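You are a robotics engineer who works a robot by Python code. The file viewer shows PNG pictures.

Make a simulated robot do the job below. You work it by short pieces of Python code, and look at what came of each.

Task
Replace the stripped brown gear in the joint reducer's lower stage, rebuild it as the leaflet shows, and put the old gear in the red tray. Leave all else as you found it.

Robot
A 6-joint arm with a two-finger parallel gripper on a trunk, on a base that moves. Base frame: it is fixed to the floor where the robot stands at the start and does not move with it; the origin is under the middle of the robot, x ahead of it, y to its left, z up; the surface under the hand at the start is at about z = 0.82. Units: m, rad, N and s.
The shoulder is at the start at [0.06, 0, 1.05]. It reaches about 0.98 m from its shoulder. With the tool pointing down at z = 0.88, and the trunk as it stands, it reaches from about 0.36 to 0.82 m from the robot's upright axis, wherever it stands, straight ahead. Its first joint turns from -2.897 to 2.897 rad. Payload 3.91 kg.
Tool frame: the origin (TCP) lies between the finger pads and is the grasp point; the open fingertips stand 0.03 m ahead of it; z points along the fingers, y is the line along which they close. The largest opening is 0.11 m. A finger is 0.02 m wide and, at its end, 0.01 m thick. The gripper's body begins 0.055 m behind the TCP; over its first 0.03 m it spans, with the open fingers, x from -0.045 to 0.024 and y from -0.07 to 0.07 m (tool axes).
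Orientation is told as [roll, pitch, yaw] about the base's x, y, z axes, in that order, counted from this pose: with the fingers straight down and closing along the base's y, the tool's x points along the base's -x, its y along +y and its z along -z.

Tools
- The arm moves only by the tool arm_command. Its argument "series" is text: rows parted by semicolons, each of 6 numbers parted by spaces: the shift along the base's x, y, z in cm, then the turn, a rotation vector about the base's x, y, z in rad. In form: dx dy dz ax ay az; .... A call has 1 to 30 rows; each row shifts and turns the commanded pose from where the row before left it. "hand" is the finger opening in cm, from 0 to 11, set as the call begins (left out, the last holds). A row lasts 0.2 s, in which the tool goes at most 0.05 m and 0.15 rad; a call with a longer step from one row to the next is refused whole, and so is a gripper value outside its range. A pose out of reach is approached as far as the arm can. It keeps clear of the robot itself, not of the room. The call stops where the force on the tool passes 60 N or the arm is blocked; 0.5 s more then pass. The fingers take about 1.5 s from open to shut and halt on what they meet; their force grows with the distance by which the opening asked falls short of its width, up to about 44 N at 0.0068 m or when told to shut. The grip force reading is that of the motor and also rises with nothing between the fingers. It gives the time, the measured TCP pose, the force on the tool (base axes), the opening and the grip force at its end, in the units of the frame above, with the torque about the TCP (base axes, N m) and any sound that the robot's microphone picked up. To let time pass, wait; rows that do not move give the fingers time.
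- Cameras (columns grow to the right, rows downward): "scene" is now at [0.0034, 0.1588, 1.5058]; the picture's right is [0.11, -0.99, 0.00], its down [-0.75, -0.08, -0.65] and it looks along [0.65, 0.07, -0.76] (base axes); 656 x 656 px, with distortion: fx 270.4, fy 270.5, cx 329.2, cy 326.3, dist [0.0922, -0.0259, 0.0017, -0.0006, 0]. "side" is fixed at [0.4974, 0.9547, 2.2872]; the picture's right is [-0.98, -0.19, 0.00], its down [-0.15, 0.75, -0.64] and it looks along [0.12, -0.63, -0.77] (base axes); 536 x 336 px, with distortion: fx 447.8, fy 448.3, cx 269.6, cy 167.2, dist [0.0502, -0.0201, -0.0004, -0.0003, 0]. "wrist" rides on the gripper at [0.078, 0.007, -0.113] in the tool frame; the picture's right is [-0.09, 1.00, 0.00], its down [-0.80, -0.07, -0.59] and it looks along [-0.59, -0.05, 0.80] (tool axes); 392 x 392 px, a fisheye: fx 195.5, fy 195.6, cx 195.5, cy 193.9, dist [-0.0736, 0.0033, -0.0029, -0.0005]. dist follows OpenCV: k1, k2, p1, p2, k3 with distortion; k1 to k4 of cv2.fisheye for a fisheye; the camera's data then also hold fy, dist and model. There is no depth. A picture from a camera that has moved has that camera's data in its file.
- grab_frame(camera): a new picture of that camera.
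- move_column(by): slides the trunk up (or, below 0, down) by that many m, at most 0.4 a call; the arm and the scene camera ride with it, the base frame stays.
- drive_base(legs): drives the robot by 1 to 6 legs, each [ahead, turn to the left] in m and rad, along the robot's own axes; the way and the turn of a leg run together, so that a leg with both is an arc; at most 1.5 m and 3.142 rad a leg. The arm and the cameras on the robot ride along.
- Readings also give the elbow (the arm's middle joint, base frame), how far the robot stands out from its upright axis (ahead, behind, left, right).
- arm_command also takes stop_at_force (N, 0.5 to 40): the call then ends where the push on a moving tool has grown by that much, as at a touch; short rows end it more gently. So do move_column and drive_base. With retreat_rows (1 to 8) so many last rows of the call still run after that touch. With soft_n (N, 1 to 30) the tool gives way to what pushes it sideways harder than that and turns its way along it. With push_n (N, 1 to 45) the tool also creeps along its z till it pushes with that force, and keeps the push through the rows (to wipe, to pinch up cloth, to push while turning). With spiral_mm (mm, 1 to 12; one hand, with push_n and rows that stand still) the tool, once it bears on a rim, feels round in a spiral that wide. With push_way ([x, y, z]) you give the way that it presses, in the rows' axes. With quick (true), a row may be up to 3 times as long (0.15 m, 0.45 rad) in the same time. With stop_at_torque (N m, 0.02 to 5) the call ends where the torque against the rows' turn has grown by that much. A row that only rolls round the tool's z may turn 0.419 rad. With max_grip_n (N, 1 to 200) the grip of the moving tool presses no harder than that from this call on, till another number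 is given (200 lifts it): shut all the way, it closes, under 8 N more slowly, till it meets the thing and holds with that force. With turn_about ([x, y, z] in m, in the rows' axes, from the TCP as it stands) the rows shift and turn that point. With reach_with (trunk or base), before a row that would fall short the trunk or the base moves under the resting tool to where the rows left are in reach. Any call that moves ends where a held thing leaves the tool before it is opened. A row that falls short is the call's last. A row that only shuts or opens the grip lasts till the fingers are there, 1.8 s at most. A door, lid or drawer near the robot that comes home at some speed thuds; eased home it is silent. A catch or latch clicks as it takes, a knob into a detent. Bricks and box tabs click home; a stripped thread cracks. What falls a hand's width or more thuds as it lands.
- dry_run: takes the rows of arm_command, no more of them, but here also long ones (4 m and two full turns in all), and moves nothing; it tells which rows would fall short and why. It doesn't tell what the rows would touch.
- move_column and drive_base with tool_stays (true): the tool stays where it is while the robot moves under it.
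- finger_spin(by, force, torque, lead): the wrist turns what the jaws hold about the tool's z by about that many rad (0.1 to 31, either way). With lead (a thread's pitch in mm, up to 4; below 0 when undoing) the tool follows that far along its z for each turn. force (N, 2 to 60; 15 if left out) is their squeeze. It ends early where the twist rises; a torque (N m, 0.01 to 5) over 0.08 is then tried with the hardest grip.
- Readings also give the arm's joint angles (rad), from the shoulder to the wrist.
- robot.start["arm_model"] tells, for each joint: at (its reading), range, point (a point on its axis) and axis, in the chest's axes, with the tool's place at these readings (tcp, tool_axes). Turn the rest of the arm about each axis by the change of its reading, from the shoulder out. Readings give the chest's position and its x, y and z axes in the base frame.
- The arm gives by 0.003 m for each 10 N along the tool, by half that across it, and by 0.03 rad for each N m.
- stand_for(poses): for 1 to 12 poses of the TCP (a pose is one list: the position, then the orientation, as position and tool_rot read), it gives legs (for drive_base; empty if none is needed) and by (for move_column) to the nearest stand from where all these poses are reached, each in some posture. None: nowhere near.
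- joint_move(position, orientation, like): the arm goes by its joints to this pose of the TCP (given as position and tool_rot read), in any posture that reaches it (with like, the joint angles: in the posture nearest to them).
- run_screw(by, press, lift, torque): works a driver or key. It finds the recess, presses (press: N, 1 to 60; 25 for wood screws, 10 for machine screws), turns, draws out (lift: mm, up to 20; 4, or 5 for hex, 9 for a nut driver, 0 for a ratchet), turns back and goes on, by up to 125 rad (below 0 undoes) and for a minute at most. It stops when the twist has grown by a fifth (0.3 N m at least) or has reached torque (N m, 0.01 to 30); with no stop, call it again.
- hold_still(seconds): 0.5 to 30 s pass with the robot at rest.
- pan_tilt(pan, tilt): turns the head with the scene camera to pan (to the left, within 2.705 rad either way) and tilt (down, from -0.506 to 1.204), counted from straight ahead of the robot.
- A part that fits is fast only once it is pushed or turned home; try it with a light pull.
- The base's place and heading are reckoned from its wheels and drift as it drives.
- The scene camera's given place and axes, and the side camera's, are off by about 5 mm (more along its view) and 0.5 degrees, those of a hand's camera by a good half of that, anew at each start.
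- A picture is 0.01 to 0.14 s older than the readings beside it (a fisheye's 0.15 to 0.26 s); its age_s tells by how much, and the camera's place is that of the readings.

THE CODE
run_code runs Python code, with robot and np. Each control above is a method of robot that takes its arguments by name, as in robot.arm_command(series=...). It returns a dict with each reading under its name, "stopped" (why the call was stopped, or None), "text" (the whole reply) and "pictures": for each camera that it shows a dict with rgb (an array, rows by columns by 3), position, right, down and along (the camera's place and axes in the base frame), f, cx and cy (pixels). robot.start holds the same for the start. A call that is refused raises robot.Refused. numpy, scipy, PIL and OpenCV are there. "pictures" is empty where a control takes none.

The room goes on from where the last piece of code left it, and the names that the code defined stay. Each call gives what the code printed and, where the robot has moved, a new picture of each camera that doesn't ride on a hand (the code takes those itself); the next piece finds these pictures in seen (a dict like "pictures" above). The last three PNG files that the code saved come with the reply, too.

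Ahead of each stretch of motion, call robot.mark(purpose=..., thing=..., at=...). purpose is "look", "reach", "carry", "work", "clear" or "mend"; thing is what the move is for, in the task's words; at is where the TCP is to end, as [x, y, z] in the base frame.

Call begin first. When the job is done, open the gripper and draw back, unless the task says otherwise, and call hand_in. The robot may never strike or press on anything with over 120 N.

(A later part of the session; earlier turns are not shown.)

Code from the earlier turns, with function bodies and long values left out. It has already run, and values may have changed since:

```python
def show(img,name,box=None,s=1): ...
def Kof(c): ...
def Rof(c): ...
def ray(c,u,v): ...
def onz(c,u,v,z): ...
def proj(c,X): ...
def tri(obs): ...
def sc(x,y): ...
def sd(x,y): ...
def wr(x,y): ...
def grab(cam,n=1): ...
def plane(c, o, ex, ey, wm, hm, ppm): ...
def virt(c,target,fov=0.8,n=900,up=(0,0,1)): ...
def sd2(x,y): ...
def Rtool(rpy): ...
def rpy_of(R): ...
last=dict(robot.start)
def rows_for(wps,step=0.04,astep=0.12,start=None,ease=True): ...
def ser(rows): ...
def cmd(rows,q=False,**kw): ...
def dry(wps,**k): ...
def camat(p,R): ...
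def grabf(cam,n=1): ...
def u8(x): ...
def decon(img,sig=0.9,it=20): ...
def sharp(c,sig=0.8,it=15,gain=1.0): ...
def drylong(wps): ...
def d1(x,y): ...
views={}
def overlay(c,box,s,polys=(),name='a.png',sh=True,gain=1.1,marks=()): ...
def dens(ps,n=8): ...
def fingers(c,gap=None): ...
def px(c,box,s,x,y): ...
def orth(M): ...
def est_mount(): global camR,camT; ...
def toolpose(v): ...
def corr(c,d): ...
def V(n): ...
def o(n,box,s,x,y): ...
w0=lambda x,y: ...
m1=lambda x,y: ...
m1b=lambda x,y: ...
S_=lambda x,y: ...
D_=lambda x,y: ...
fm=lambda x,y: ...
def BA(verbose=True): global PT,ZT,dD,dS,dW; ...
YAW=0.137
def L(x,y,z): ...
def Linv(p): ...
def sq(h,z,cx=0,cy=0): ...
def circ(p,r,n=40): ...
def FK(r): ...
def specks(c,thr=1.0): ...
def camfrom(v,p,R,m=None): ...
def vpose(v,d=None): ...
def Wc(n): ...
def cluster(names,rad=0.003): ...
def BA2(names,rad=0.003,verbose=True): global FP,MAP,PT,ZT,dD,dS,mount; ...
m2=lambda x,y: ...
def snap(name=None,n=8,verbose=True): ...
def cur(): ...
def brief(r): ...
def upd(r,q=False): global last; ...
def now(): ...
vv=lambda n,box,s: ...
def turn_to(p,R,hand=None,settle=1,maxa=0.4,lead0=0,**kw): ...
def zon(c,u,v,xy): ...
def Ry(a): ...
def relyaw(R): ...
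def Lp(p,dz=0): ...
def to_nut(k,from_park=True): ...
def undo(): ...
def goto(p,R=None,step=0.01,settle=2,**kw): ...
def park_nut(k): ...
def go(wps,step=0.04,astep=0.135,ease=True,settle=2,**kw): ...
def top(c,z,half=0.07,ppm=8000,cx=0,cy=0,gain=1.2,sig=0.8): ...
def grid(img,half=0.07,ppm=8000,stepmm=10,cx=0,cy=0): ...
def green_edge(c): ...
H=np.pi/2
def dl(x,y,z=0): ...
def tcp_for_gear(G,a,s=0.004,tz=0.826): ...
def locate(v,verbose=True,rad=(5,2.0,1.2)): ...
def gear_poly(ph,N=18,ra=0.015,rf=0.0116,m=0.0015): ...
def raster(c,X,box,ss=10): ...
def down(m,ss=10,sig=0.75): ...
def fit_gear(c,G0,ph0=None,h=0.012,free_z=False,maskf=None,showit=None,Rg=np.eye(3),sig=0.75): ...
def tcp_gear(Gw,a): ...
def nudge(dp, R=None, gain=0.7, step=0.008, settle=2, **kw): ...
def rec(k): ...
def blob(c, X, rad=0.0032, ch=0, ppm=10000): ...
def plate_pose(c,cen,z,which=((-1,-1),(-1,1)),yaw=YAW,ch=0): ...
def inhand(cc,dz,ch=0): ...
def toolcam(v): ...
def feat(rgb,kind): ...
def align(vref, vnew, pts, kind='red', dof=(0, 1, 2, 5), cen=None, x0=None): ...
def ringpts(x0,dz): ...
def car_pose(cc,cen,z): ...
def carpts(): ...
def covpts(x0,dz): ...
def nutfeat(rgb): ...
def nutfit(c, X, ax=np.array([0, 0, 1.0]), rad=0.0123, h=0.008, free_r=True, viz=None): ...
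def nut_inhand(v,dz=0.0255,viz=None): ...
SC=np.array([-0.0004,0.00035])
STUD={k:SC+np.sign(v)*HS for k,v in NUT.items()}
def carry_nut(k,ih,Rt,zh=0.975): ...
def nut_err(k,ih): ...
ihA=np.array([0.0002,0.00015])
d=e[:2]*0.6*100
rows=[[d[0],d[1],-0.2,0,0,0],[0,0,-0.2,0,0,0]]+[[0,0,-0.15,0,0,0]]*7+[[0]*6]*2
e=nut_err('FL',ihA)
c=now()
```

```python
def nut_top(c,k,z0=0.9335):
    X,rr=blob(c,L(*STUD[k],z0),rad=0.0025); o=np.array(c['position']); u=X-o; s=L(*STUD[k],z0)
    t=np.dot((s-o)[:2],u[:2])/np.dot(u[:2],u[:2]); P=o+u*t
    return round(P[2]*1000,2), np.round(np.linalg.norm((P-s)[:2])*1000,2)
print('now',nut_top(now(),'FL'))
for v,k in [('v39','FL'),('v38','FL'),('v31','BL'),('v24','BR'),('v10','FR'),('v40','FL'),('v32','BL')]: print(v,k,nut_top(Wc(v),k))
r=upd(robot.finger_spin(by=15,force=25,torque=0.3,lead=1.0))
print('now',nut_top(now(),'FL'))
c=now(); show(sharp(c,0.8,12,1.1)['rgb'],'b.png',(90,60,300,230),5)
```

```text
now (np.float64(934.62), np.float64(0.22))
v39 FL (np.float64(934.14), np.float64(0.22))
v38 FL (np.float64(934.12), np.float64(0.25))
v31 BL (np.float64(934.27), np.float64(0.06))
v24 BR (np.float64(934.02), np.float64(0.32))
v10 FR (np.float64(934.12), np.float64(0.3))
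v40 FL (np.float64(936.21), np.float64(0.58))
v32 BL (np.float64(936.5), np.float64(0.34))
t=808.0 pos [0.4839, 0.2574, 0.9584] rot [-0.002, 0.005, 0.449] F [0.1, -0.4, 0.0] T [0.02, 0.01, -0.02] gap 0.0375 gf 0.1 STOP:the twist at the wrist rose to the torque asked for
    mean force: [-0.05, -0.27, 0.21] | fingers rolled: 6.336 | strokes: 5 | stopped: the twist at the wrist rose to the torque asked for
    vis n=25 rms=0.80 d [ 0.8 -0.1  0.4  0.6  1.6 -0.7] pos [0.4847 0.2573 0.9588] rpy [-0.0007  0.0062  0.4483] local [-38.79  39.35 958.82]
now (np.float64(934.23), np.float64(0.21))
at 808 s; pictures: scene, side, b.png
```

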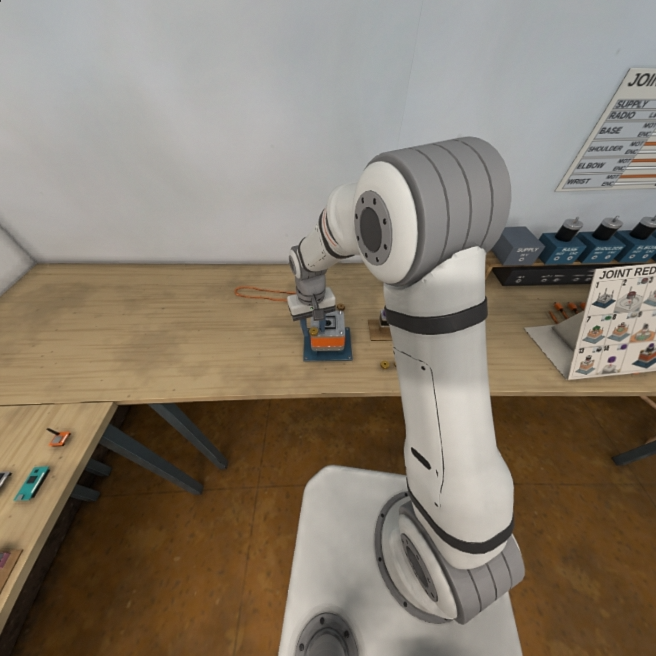

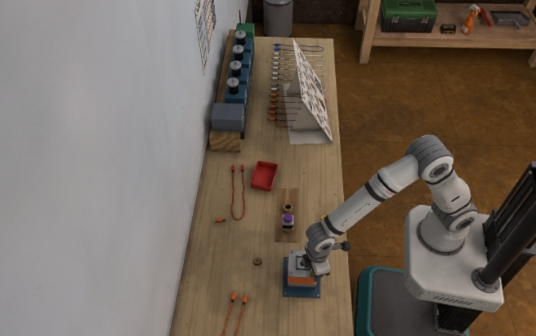

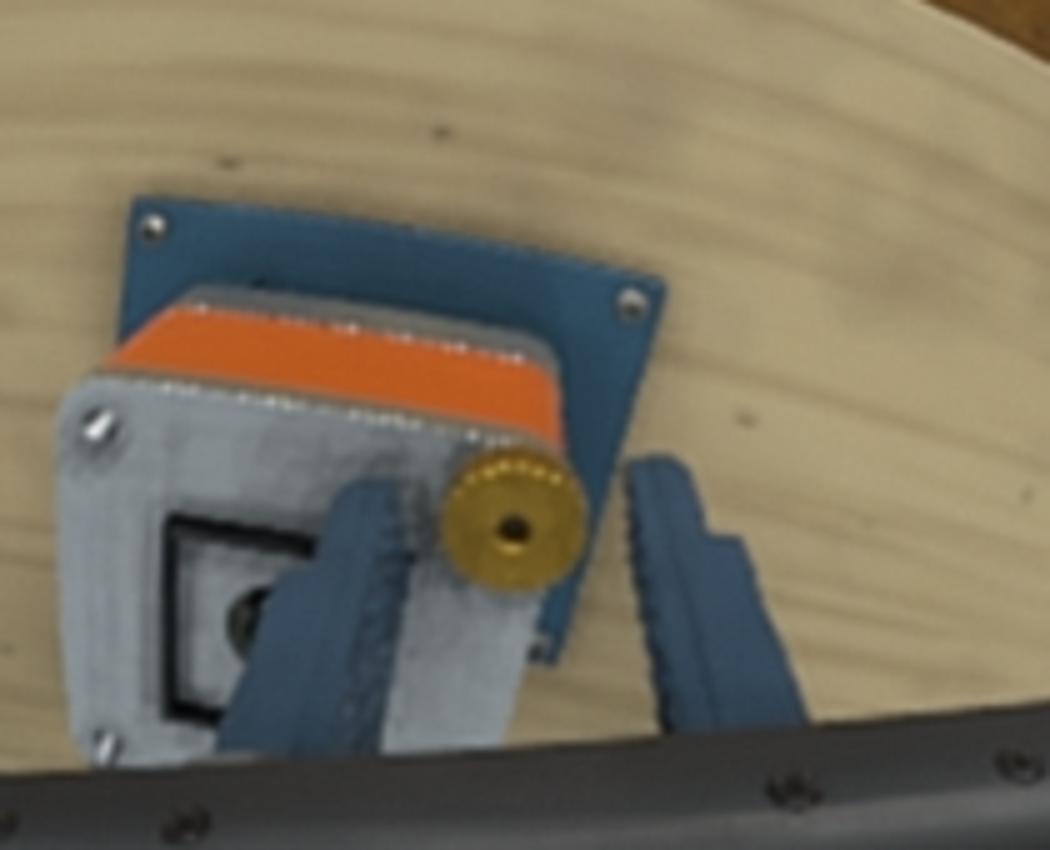

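```python
def to_park(k):
    pn,Rn=rec('nut_'+k); x,y=Linv(pn)[:2]
    p,R=cur(); q=Linv(p); a=relyaw(R)
    if a<-2.9: a+=2*np.pi
    robot.mark(purpose='reach',thing='thumb nut on the bench',at=L(x,y,0.856).tolist())
    mid=lambda t: Ry(a+(H-a)*t)
    r=go([(p+[0,0,0.02],R),(L(q[0]*0.7+x*0.3,q[1]*0.7+y*0.3,0.99),mid(0.35)),(L(q[0]*0.25+x*0.75,min(q[1]*0.25+y*0.75,-0.115),0.965),mid(0.8)),(L(x,y,0.915),Ry(H)),(L(x,y,0.876),Ry(H))],step=0.035)
    cen,rad=nutfit(now(),L(x,y,0.8315),viz='a.png'); print('   nut at',Linv(cen)*1000,rad)
    return cen,rad
def grip_nut(cen):
    p,R=cur(); tgt=np.r_[cen[:2],0.8563]
    r=nudge(tgt-p,Ry(H),gain=0.8,step=0.01)
    p,R=cur(); c2,rad=nutfit(now(),cen); o=R.T@(c2-p); print('   before closing',np.round(o*1000,2))
    assert abs(o[0])<0.002 and abs(o[1])<0.003 and 0.8535<p[2]<0.859
    d=(np.r_[c2[:2],0.8563]-p)*np.array([0.5,0.5,0.8])*100
    if np.linalg.norm(d)<0.05: d=d*0
    r=cmd(np.array([list(d)+[0,0,0]]+[[0]*6]*3),hand=0)
    p,R=cur(); dz=p[2]-0.8315; ih,rad=nut_inhand(last['_v'],dz,viz='a.png'); print('   in hand',np.round(ih*1000,2),rad)
    return ih,R
cen,rad=to_park('BR')
show(sharp(now(),0.8,12,1.1)['rgb'],'b.png',(90,60,300,230),4)
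```

```text
t=811.1 pos [0.4739, 0.0055, 0.875] rot [0.004, 0.002, 1.707] F [1.0, 0.1, -0.3] T [-0.01, 0.03, 0.01] gap 0.0375 gf 0.0 
    mean force: [-0.24, 0.07, -0.68]
    vis n=5 rms=0.57 d [ 0.3 -0.1  0.4 -0.3 -0.5  1.2] pos [0.4742 0.0054 0.8754] rpy [0.0036 0.0024 1.7082] local [ -83.6  -208.77  875.39]
   nut at [ -84.7504 -208.7589  831.5   ] 0.01154009944136083
at 811 s; pictures: scene, side, a.png, b.png
```

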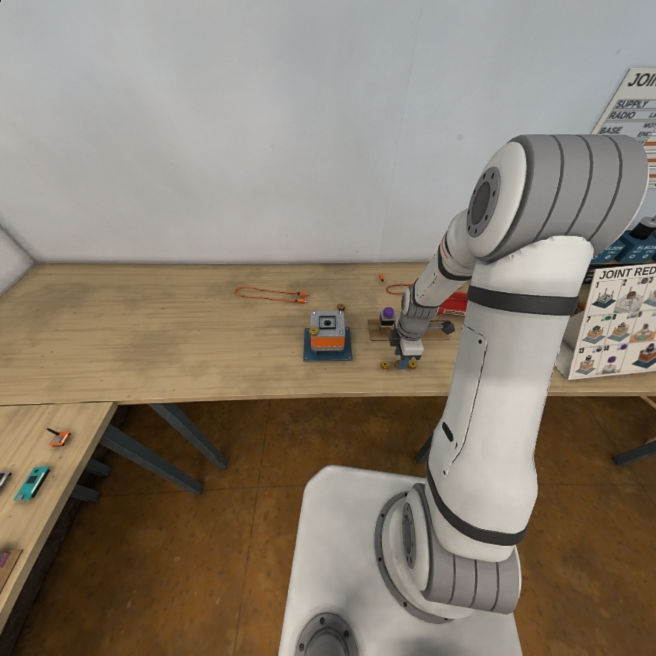

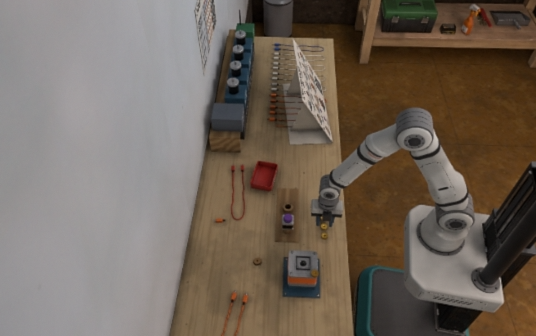

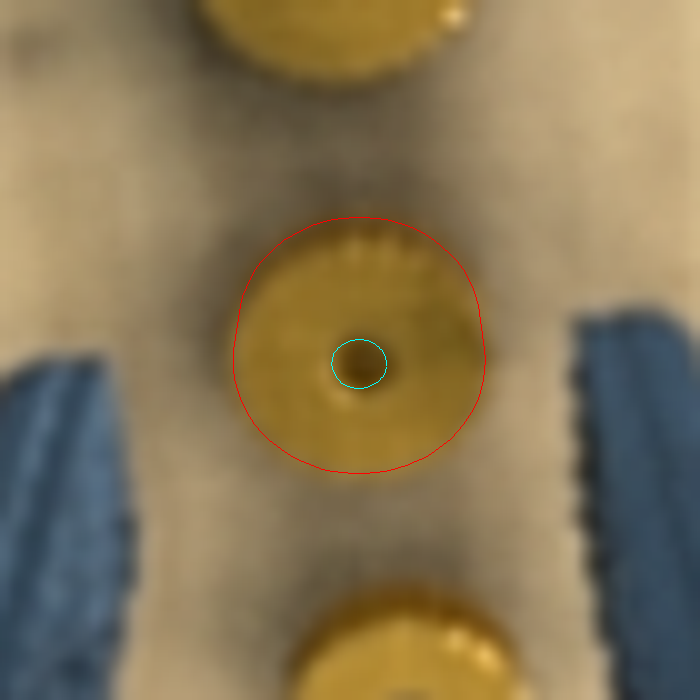

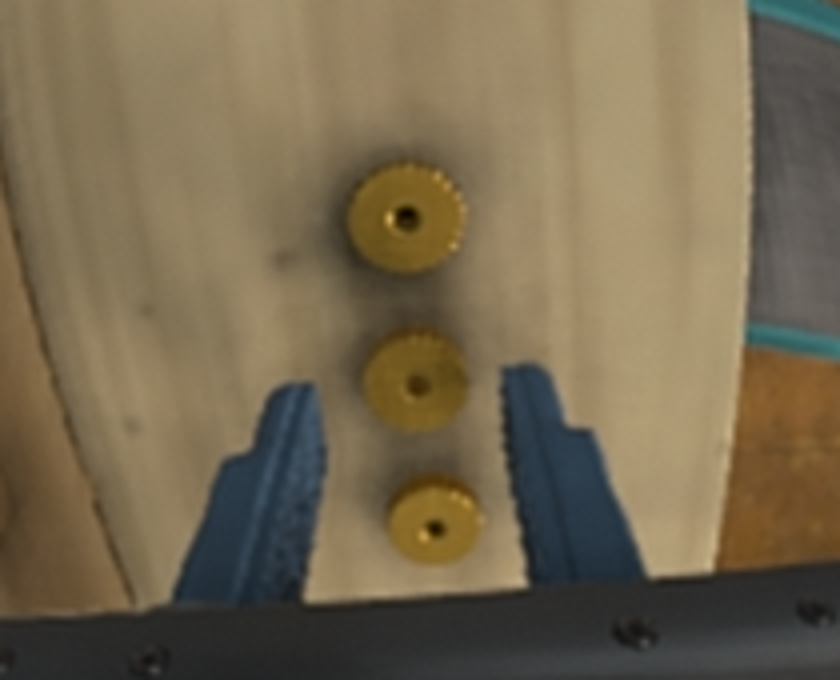

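```python
ih,Rg=grip_nut(cen)
assert 0.021<last['finger_gap']<0.026
g=rpy_of(Rg); Rt=Rtool([g[0],g[1],YAW+H])
r=carry_nut('BR',ih,Rt)
ih2,rad=nut_inhand(last['_v'],ih[2],viz='a.png'); print(np.round(ih2*1000,2),rad)
c=now()
overlay(c,(90,60,300,230),5,[(circ(L(*STUD[k],z),0.0025),'red') for k in STUD for z in (0.9215,0.9314)]+[(sq(0.049,0.9215,*SC),'cyan')],'b.png')
e=nut_err('BR',(ih+ih2)/2)
```

```text
t=812.2 pos [0.4725, 0.0046, 0.8569] rot [-0.004, -0.007, 1.707] F [-0.7, -1.1, -0.2] T [0.04, 0.01, 0.01] gap 0.0375 gf 0.2 
    mean force: [0.09, -0.11, 0.12]
    vis n=5 rms=0.64 d [ 0.1  0.3  0.2 -0.3 -0.2 -0.2] pos [0.4726 0.0049 0.8571] rpy [-0.0042 -0.0067  1.7068] local [ -85.26 -209.02  857.13]
   before closing [-0.19 -0.28 25.63]
t=813.6 pos [0.4726, 0.0046, 0.8569] rot [-0.004, -0.007, 1.707] F [0.5, 0.0, 0.1] T [0.04, 0.05, -0.04] gap 0.0237 gf 43.5 
    mean force: [-0.25, -0.16, 0.38]
    vis n=5 rms=0.68 d [ 0.   0.2 -0.2 -0.2  0.  -0.7] pos [0.4726 0.0048 0.8567] rpy [-0.004  -0.0069  1.7063] local [ -85.19 -209.08  856.7 ]
   in hand [-0.2   0.04 25.2 ] 0.011765456805044124
t=816.1 pos [0.5716, 0.1922, 0.9727] rot [-0.003, -0.003, 1.707] F [-0.4, -0.5, -0.2] T [-0.03, 0.0, -0.02] gap 0.0237 gf 43.7 
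    mean force: [-0.01, 0.55, -0.52]
    vis n=14 rms=0.66 d [ 1.1 -1.   0.8 -0.6  0.6  1.3] pos [0.5727 0.1912 0.9735] rpy [-0.0023 -0.0025  1.7083] local [ 39.41 -38.17 973.49]
[-0.07  0.04 25.2 ] 0.011359764243161005
   nut bottom [ 39.46 -37.95 936.49] err local [-0.96 -0.6 ]
at 816 s; pictures: scene, side, a.png, b.png
```

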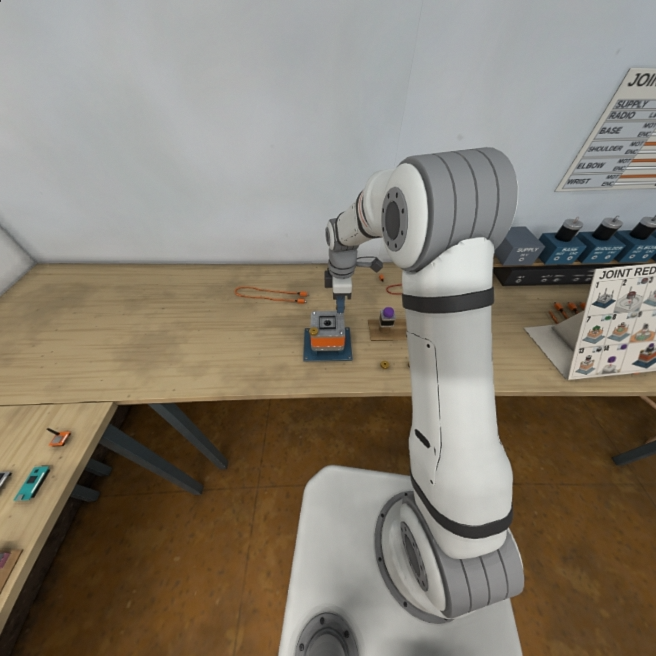

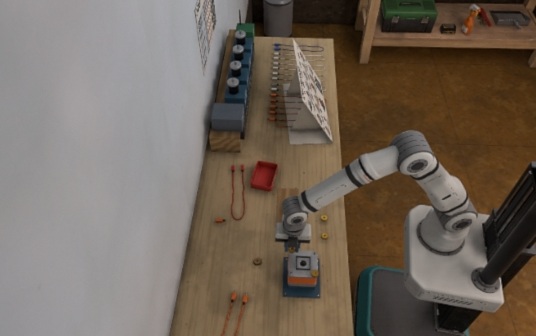

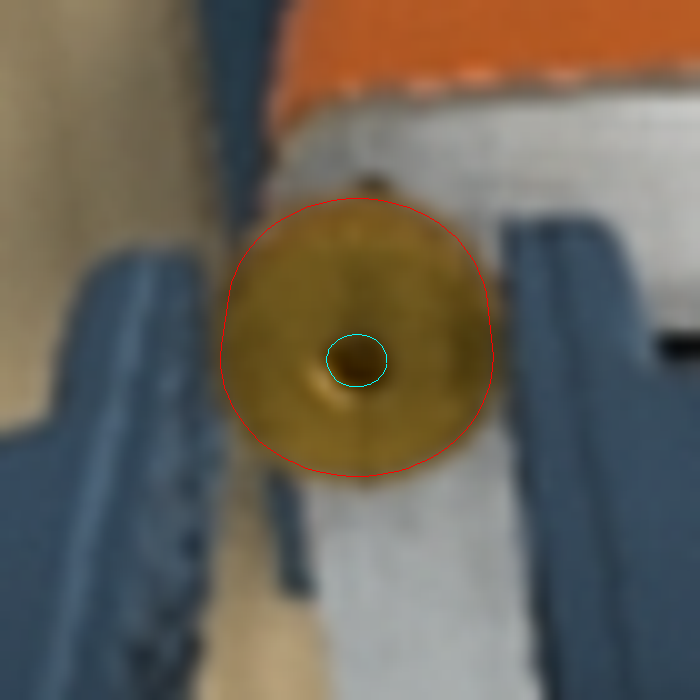

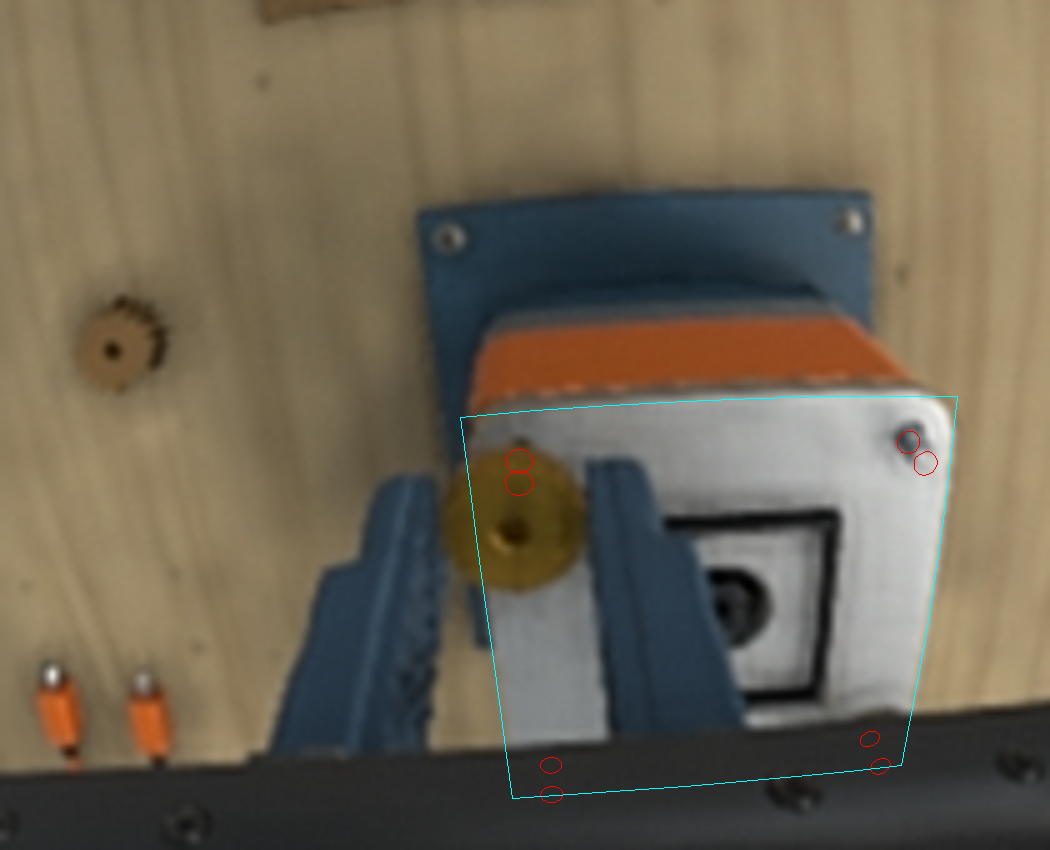

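```python
def put_nut(k,ih,gain=0.6):
    e=nut_err(k,ih); d=e[:2]*gain*100; p,R=cur()
    n=int(np.ceil((p[2]-0.9605-0.003)/0.0015))
    rows=[[d[0],d[1],-0.15,0,0,0],[0,0,-0.15,0,0,0]]+[[0,0,-0.15,0,0,0]]*n+[[0]*6]*2
    r=cmd(np.array(rows),stop_at_force=4)
    nut_err(k,ih); return cur()[0][2]
ihB=(ih+ih2)/2
z=put_nut('BR',ihB)
```

```text
nut bottom [ 39.46 -37.95 936.49] err local [-0.96 -0.6 ]
t=818.5 pos [0.5728, 0.1908, 0.9629] rot [-0.005, -0.005, 1.707] F [-0.7, 0.3, 3.8] T [0.01, 0.0, 0.0] gap 0.0237 gf 43.5 
    mean force: [-1.03, 0.09, 2.46]
    vis n=16 rms=0.88 d [-0.6 -0.7 -0.4 -0.6  1.3  1.5] pos [0.5722 0.1901 0.9625] rpy [-0.0036 -0.0046  1.7085] local [ 38.71 -39.12 962.47]
   nut bottom [ 38.8  -38.82 925.47] err local [-0.3   0.27]
at 819 s; pictures: scene, side
```

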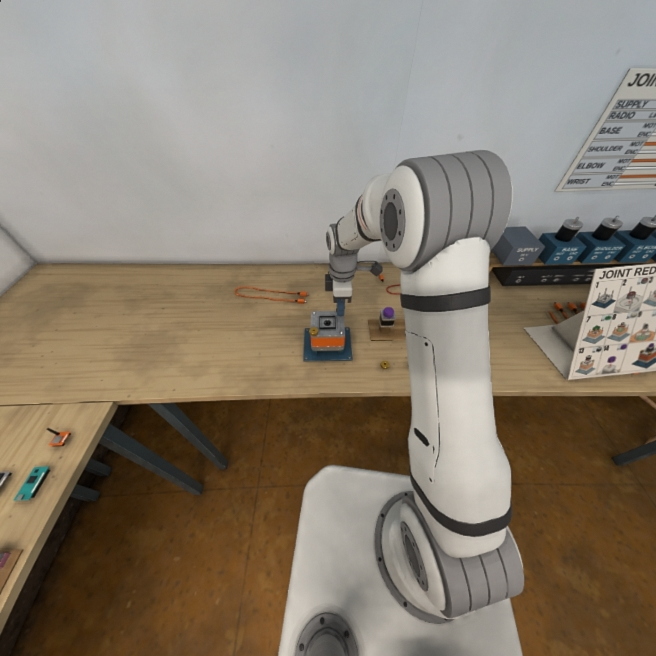

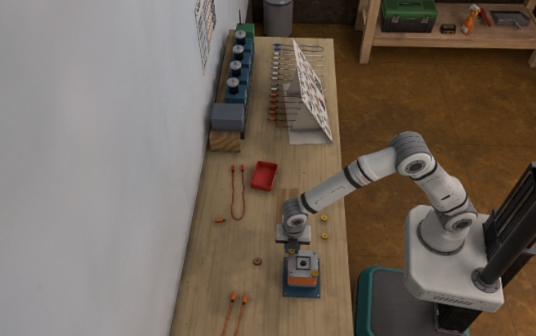

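```python
def spin_on(k):
    robot.mark(purpose='work',thing='screw the thumb nut down',at=L(*STUD[k],0.9585).tolist())
    tot=0
    for by in (31,13):
        r=upd(robot.finger_spin(by=by,force=25,torque=0.3,lead=1.0))
        m_=[l for l in r['text'].split('\n') if l.startswith('fingers rolled')]
        tot+=float(m_[0].split(':')[1]) if m_ else 0
        print('   top',nut_top(now(),k),'total',tot)
        if r['stopped'] or cur()[0][2]<0.957: break
    show(sharp(now(),0.8,12,1.1)['rgb'],'b.png',(90,60,300,230),5)
    return r
r=spin_on('BR')
```

```text
t=880.2 pos [0.5719, 0.1892, 0.9573] rot [0.013, -0.001, -2.314] F [-0.1, 0.6, 0.9] T [0.01, 0.0, -0.01] gap 0.0378 gf 0.0 
    mean force: [-0.02, -0.33, 0.77] | fingers rolled: 19.722 | strokes: 7
    vis n=15 rms=0.84 d [ 0.3  1.8  1.3 -0.7 -0.6 -0.4] pos [0.5722 0.191  0.9586] rpy [ 0.0139 -0.0011 -2.3144] local [ 38.87 -38.31 958.6 ]
   top (np.float64(934.62), np.float64(0.1)) total 19.722
t=922.7 pos [0.5721, 0.1893, 0.9571] rot [-0.01, 0.001, 0.487] F [0.3, -0.3, 0.8] T [0.01, 0.03, 0.01] gap 0.0372 gf 0.1 STOP:the twist at the wrist rose to the torque asked for
    mean force: [0.19, -0.55, 0.74] | fingers rolled: 6.144 | strokes: 5 | stopped: the twist at the wrist rose to the torque asked for
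    vis n=31 rms=0.64 d [ 0.1  1.2  1.4  0.7 -1.5  1. ] pos [0.5722 0.1905 0.9585] rpy [-0.0101 -0.0006  0.488 ] local [ 38.81 -38.75 958.46]
   top (np.float64(934.03), np.float64(0.12)) total 25.866
at 923 s; pictures: scene, side, b.png
```

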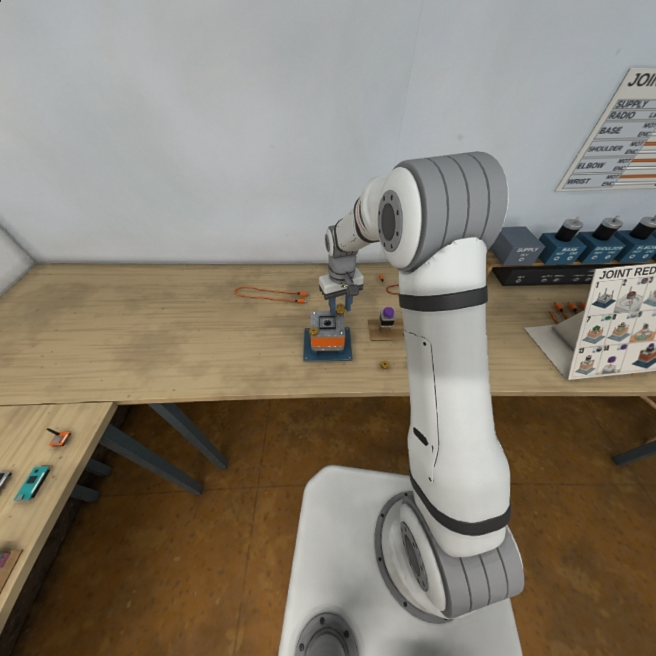

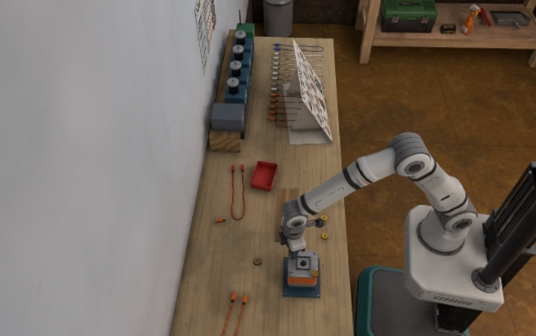

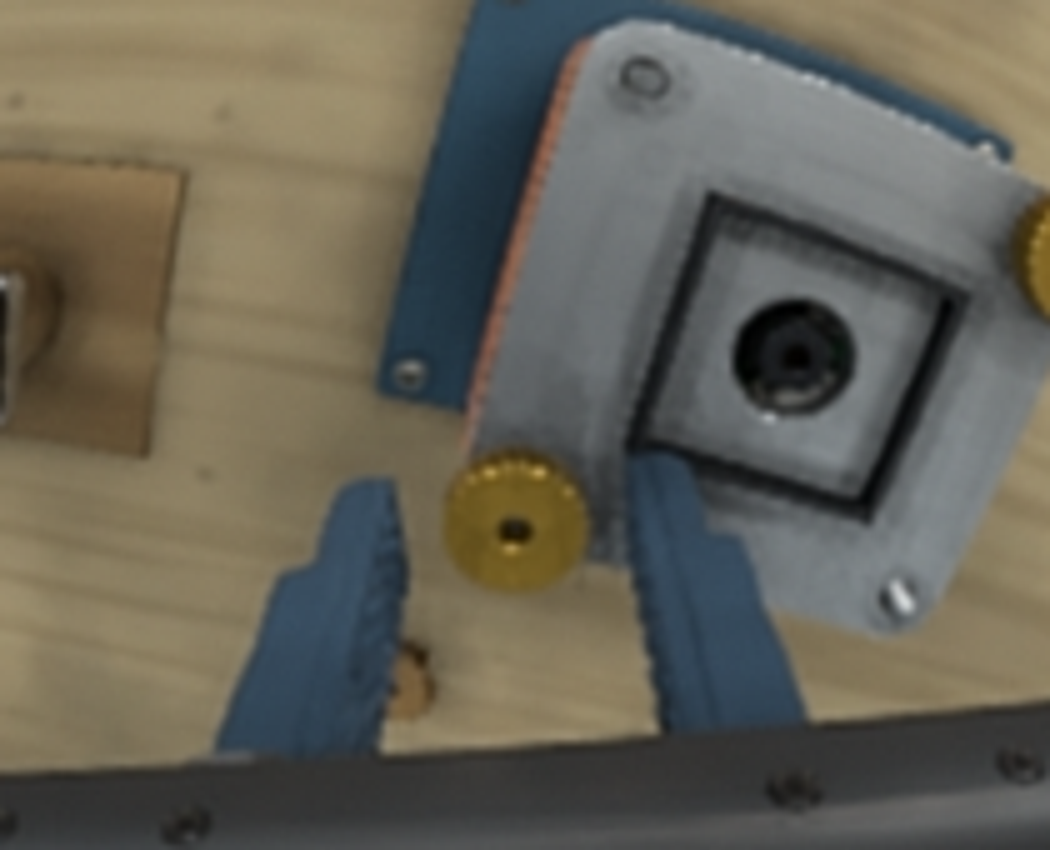

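```python
def fetch(k):
    cen,rad=to_park(k)
    pn=rec('nut_'+k)[0]; assert np.linalg.norm((cen-pn)[:2])<0.004 and 0.0108<rad<0.0125
    ih,Rg=grip_nut(cen)
    assert 0.021<last['finger_gap']<0.026
    g=rpy_of(Rg); Rt=Rtool([g[0],g[1],YAW+H])
    r=carry_nut(k,ih,Rt)
    ih2,rad=nut_inhand(last['_v'],ih[2],viz='a.png'); print(np.round(ih2*1000,2),rad)
    overlay(now(),(90,60,300,230),5,[(circ(L(*STUD[j],z),0.0025),'red') for j in STUD for z in (0.9215,0.9314)]+[(sq(0.049,0.9215,*SC),'cyan')],'b.png')
    nut_err(k,(ih+ih2)/2); return (ih+ih2)/2
ihC=fetch('BL')
```

```text
t=925.7 pos [0.4663, 0.0425, 0.8765] rot [0.004, -0.005, 1.709] F [0.1, -0.5, 0.1] T [0.02, -0.03, -0.03] gap 0.0373 gf 0.1 
    mean force: [0.43, -0.19, -0.42]
    vis n=8 rms=0.52 d [ 0.5  0.5 -0.4 -0.3  0.9  1.7] pos [0.4668 0.043  0.8761] rpy [ 0.0049 -0.0048  1.7107] local [ -85.8  -170.43  876.07]
   nut at [ -85.8109 -168.0109  831.5   ] 0.011466837102363538
t=926.5 pos [0.4648, 0.0462, 0.8551] rot [-0.005, 0.004, 1.709] F [-0.5, -0.2, -0.2] T [-0.02, 0.03, 0.01] gap 0.0373 gf 0.0 
    mean force: [0.47, -0.2, 0.04]
    vis n=8 rms=0.88 d [ 1.1 -0.6  0.6  0.8 -0.4 -0.3] pos [0.4659 0.0456 0.8557] rpy [-0.0055  0.0032  1.7087] local [ -86.34 -167.75  855.66]
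   before closing [ 0.04 -0.42 24.16]
t=927.9 pos [0.4649, 0.0461, 0.8549] rot [-0.005, 0.004, 1.709] F [-0.4, -0.6, 0.3] T [0.03, 0.03, -0.01] gap 0.0237 gf 44.4 
    mean force: [0.0, 0.17, 0.02]
    vis n=9 rms=0.76 d [ 1.  -0.2  1.  -0.3  0.4 -0.6] pos [0.4659 0.0459 0.8559] rpy [-0.0046  0.0042  1.7084] local [ -86.26 -167.52  855.94]
   in hand [ 0.25  0.06 24.44] 0.01166958193359519
t=930.7 pos [0.5609, 0.2684, 0.9754] rot [-0.005, 0.004, 1.709] F [0.2, -0.2, -0.6] T [0.01, -0.02, -0.01] gap 0.0237 gf 44.0 
    mean force: [0.12, -0.22, -0.71]
    vis n=16 rms=0.77 d [ 1.3  0.1 -0.2 -0.3  1.1 -0.5] pos [0.5622 0.2685 0.9752] rpy [-0.0039  0.0041  1.7086] local [ 39.56  39.84 975.2 ]
[ 0.12  0.17 24.44] 0.011189000680348471
   nut bottom [ 39.59  39.5  938.21] err local [-1.09 -0.25]
at 931 s; pictures: scene, side, a.png, b.png
```

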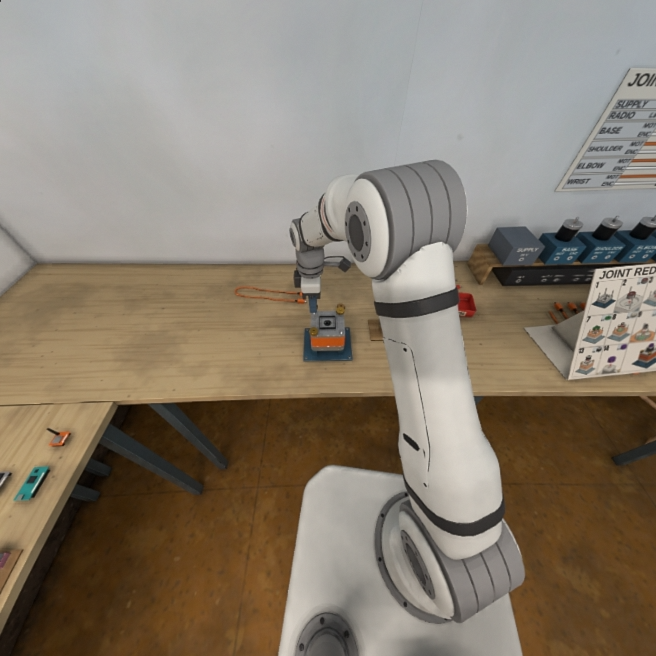

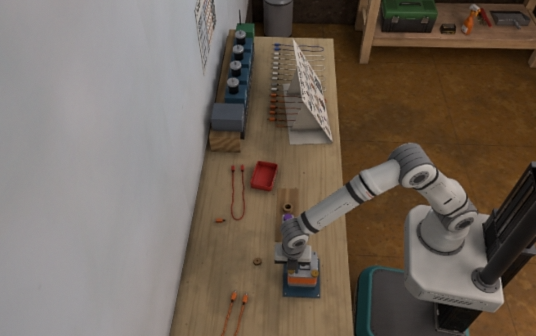

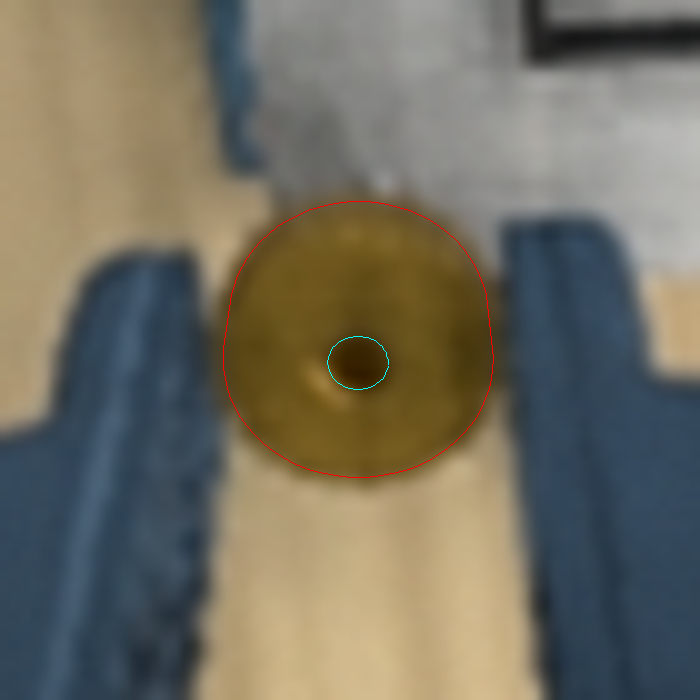

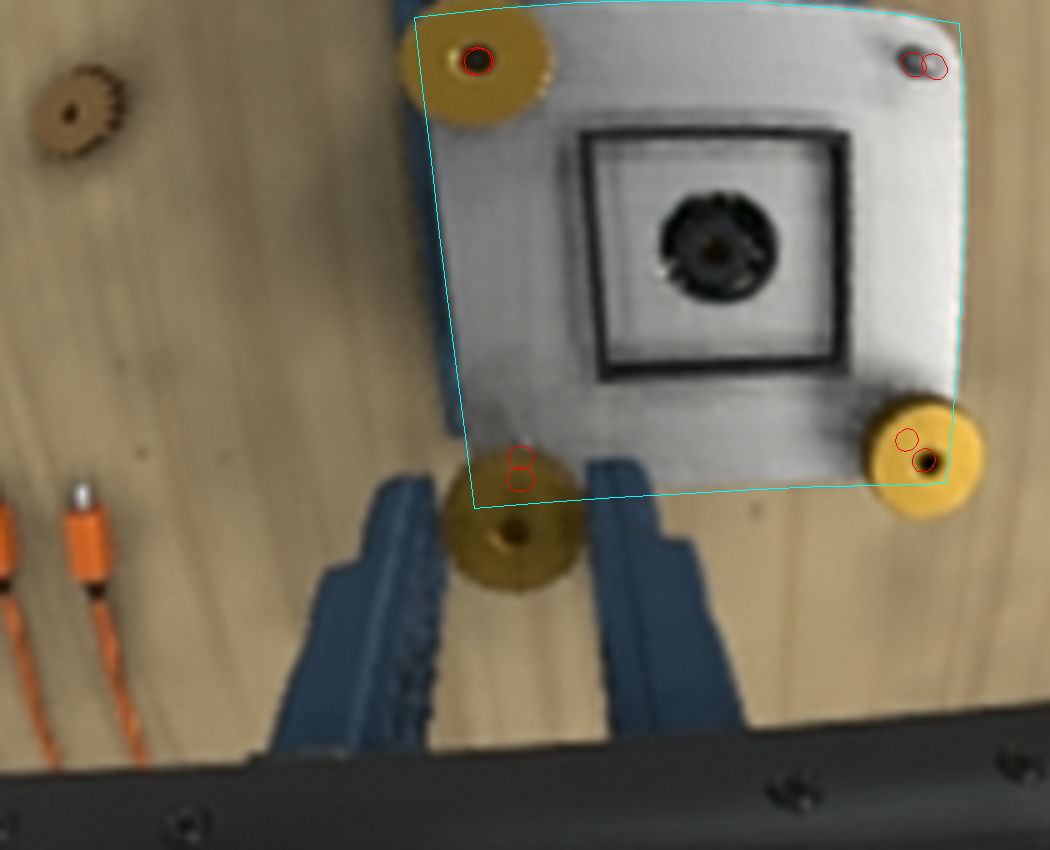

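```python
z=put_nut('BL',ihC)
if z<0.9640 and z>0.9605: r=spin_on('BL')
```

```text
nut bottom [ 39.59  39.5  938.21] err local [-1.09 -0.25]
t=933.2 pos [0.5618, 0.2687, 0.9616] rot [-0.005, 0.004, 1.706] F [-2.0, 0.2, 1.5] T [0.03, 0.04, -0.01] gap 0.0237 gf 44.1 
    mean force: [-1.3, 0.33, 0.99]
    vis n=16 rms=0.96 d [-0.6 -1.1  0.4 -2.   1.3  4.2] pos [0.5612 0.2676 0.962 ] rpy [-0.0034  0.0058  1.7102] local [ 38.42  39.11 961.98]
   nut bottom [ 38.44  38.71 924.98] err local [0.06 0.54]
t=994.1 pos [0.5618, 0.2677, 0.9583] rot [-0.005, -0.015, -2.146] F [-0.4, 0.5, 0.4] T [0.02, -0.01, 0.01] gap 0.0378 gf 0.1 
    mean force: [0.12, -0.33, 0.25] | fingers rolled: 19.548 | strokes: 7
    vis n=23 rms=0.89 d [ 0.4  0.8 -0.4 -1.8  0.3 -2.4] pos [0.5622 0.2685 0.9579] rpy [-0.0043 -0.0167 -2.1484] local [ 39.57  39.91 957.85]
   top (np.float64(934.59), np.float64(0.11)) total 19.548
t=1055.2 pos [0.5613, 0.2689, 0.9566] rot [-0.015, -0.025, -1.706] F [-0.4, -0.5, -0.4] T [0.03, -0.02, -0.03] gap 0.0858 gf 0.0 
    mean force: [-0.07, -0.02, 0.15] | fingers rolled: 7.418 | strokes: 6
    vis n=15 rms=0.61 d [ 0.4 -0.6 -0.3 -0.2  0.9 -1.8] pos [0.5617 0.2683 0.9563] rpy [-0.0158 -0.0253 -1.7078] local [ 39.03  39.8  956.25]
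   top (np.float64(933.39), np.float64(0.15)) total 26.965999999999998
at 1055 s; pictures: scene, side, b.png
```

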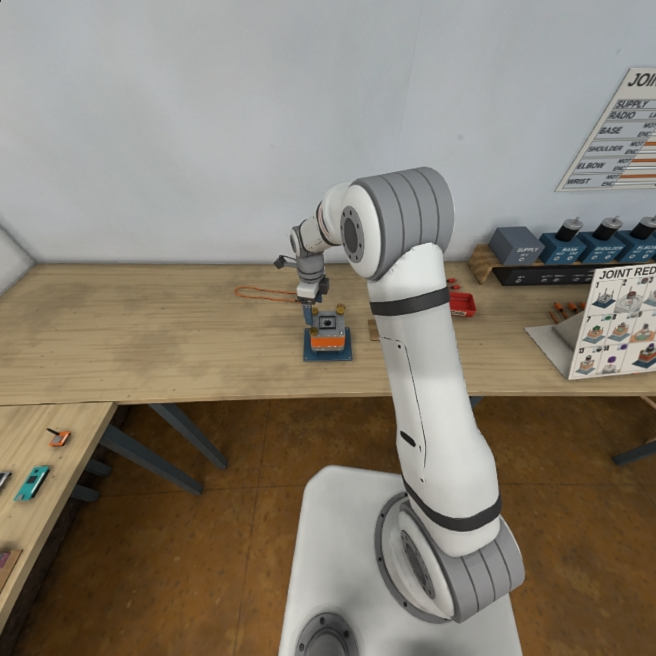

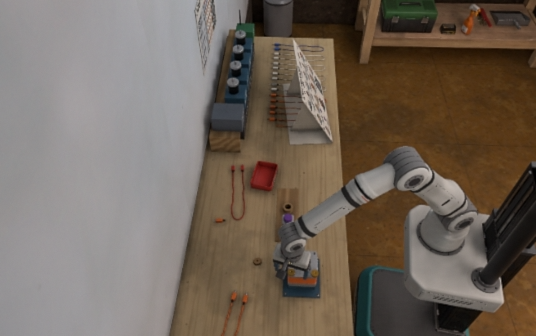

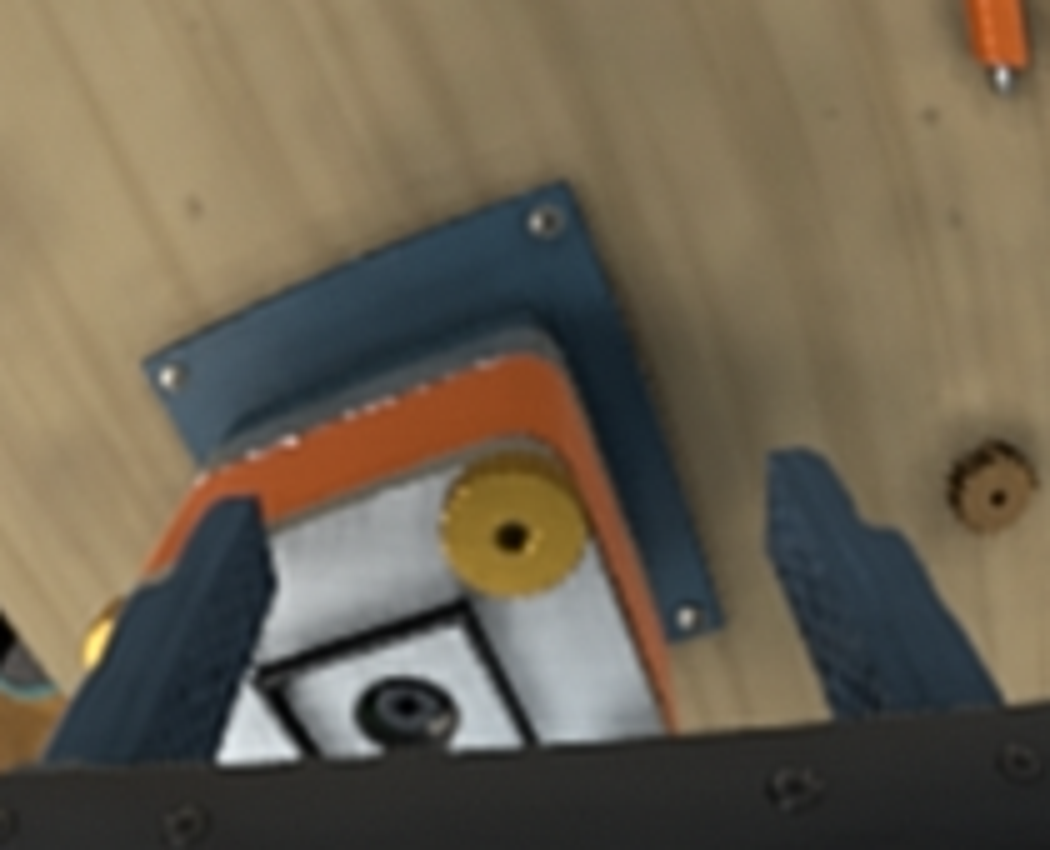

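```python
print(last['text'])
print(views['v%d'%(int(last['_v'][1:])-1)]['r']['text'])
c=now()
overlay(c,(60,40,330,240),4.5,[(circ(L(*STUD[j],0.9338),0.012),'red') for j in STUD]+[(sq(0.049,0.9215,*SC),'cyan'),(sq(0.0245,0.926,*SC),'yellow')]+fingers(c),'b.png')
c=grabf('scene',6); show(u8(c['rgb']),'a.png',(280,270,400,380),8)
c=grabf('side',6); show(u8(c['rgb']),'c.png',(250,220,350,310),9)
p,R=cur()
for sg in (1,-1):
    for xx in (-0.01,0.01):
        print(np.round(Linv(p+R@np.array([xx,sg*0.043,0.03]))*1000,1))
```

```text
time_s: 1055.2
position: [0.5613, 0.2689, 0.9566]
tool_rot: [-0.015, -0.025, -1.706]
ft_force: [-0.4, -0.5, -0.4]
mean force: [-0.07, -0.02, 0.15]
wrist_torque: [0.03, -0.02, -0.03]
finger_gap: 0.0858
finger_force: 0.0
joint angles: [-0.494, 0.604, 0.0, 1.625, -0.014, 0.941, 2.21]
elbow: [0.2839, 0.1225, 1.3587]
trunk travel left (down, up): [-0.475, 0.135]
robot x, y, heading: [-0.0035, 0.0018, 0.002]
stands out: [0.623, 0.26, 0.373, 0.263]
chest position: [0.0002, 0.0006, 1.0495]
chest axes: [[1.0, 0.0, -0.0002], [0.0, 1.0, -0.0001], [0.0002, 0.0001, 1.0]]
head pan, tilt: [0.11, 0.857]
fingers rolled: 7.418
strokes: 6
time_s: 994.1
position: [0.5618, 0.2677, 0.9583]
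tool_rot: [-0.005, -0.015, -2.146]
ft_force: [-0.4, 0.5, 0.4]
mean force: [0.12, -0.33, 0.25]
wrist_torque: [0.02, -0.01, 0.01]
finger_gap: 0.0378
finger_force: 0.1
joint angles: [-0.492, 0.597, 0.0, 1.632, -0.007, 0.929, 2.644]
elbow: [0.2843, 0.1219, 1.3603]
trunk travel left (down, up): [-0.475, 0.135]
robot x, y, heading: [-0.0035, 0.0018, 0.002]
stands out: [0.636, 0.26, 0.357, 0.263]
chest position: [0.0002, 0.0006, 1.0495]
chest axes: [[1.0, 0.0, -0.0002], [0.0, 1.0, -0.0001], [0.0002, 0.0001, 1.0]]
head pan, tilt: [0.11, 0.857]
fingers rolled: 19.548
strokes: 7
[ 77.1  17.9 925.8]
[ 82.5  37.2 925.3]
[ -5.7  41.2 927.2]
[ -0.3  60.5 926.7]
at 1055 s; pictures: b.png, a.png, c.png
```

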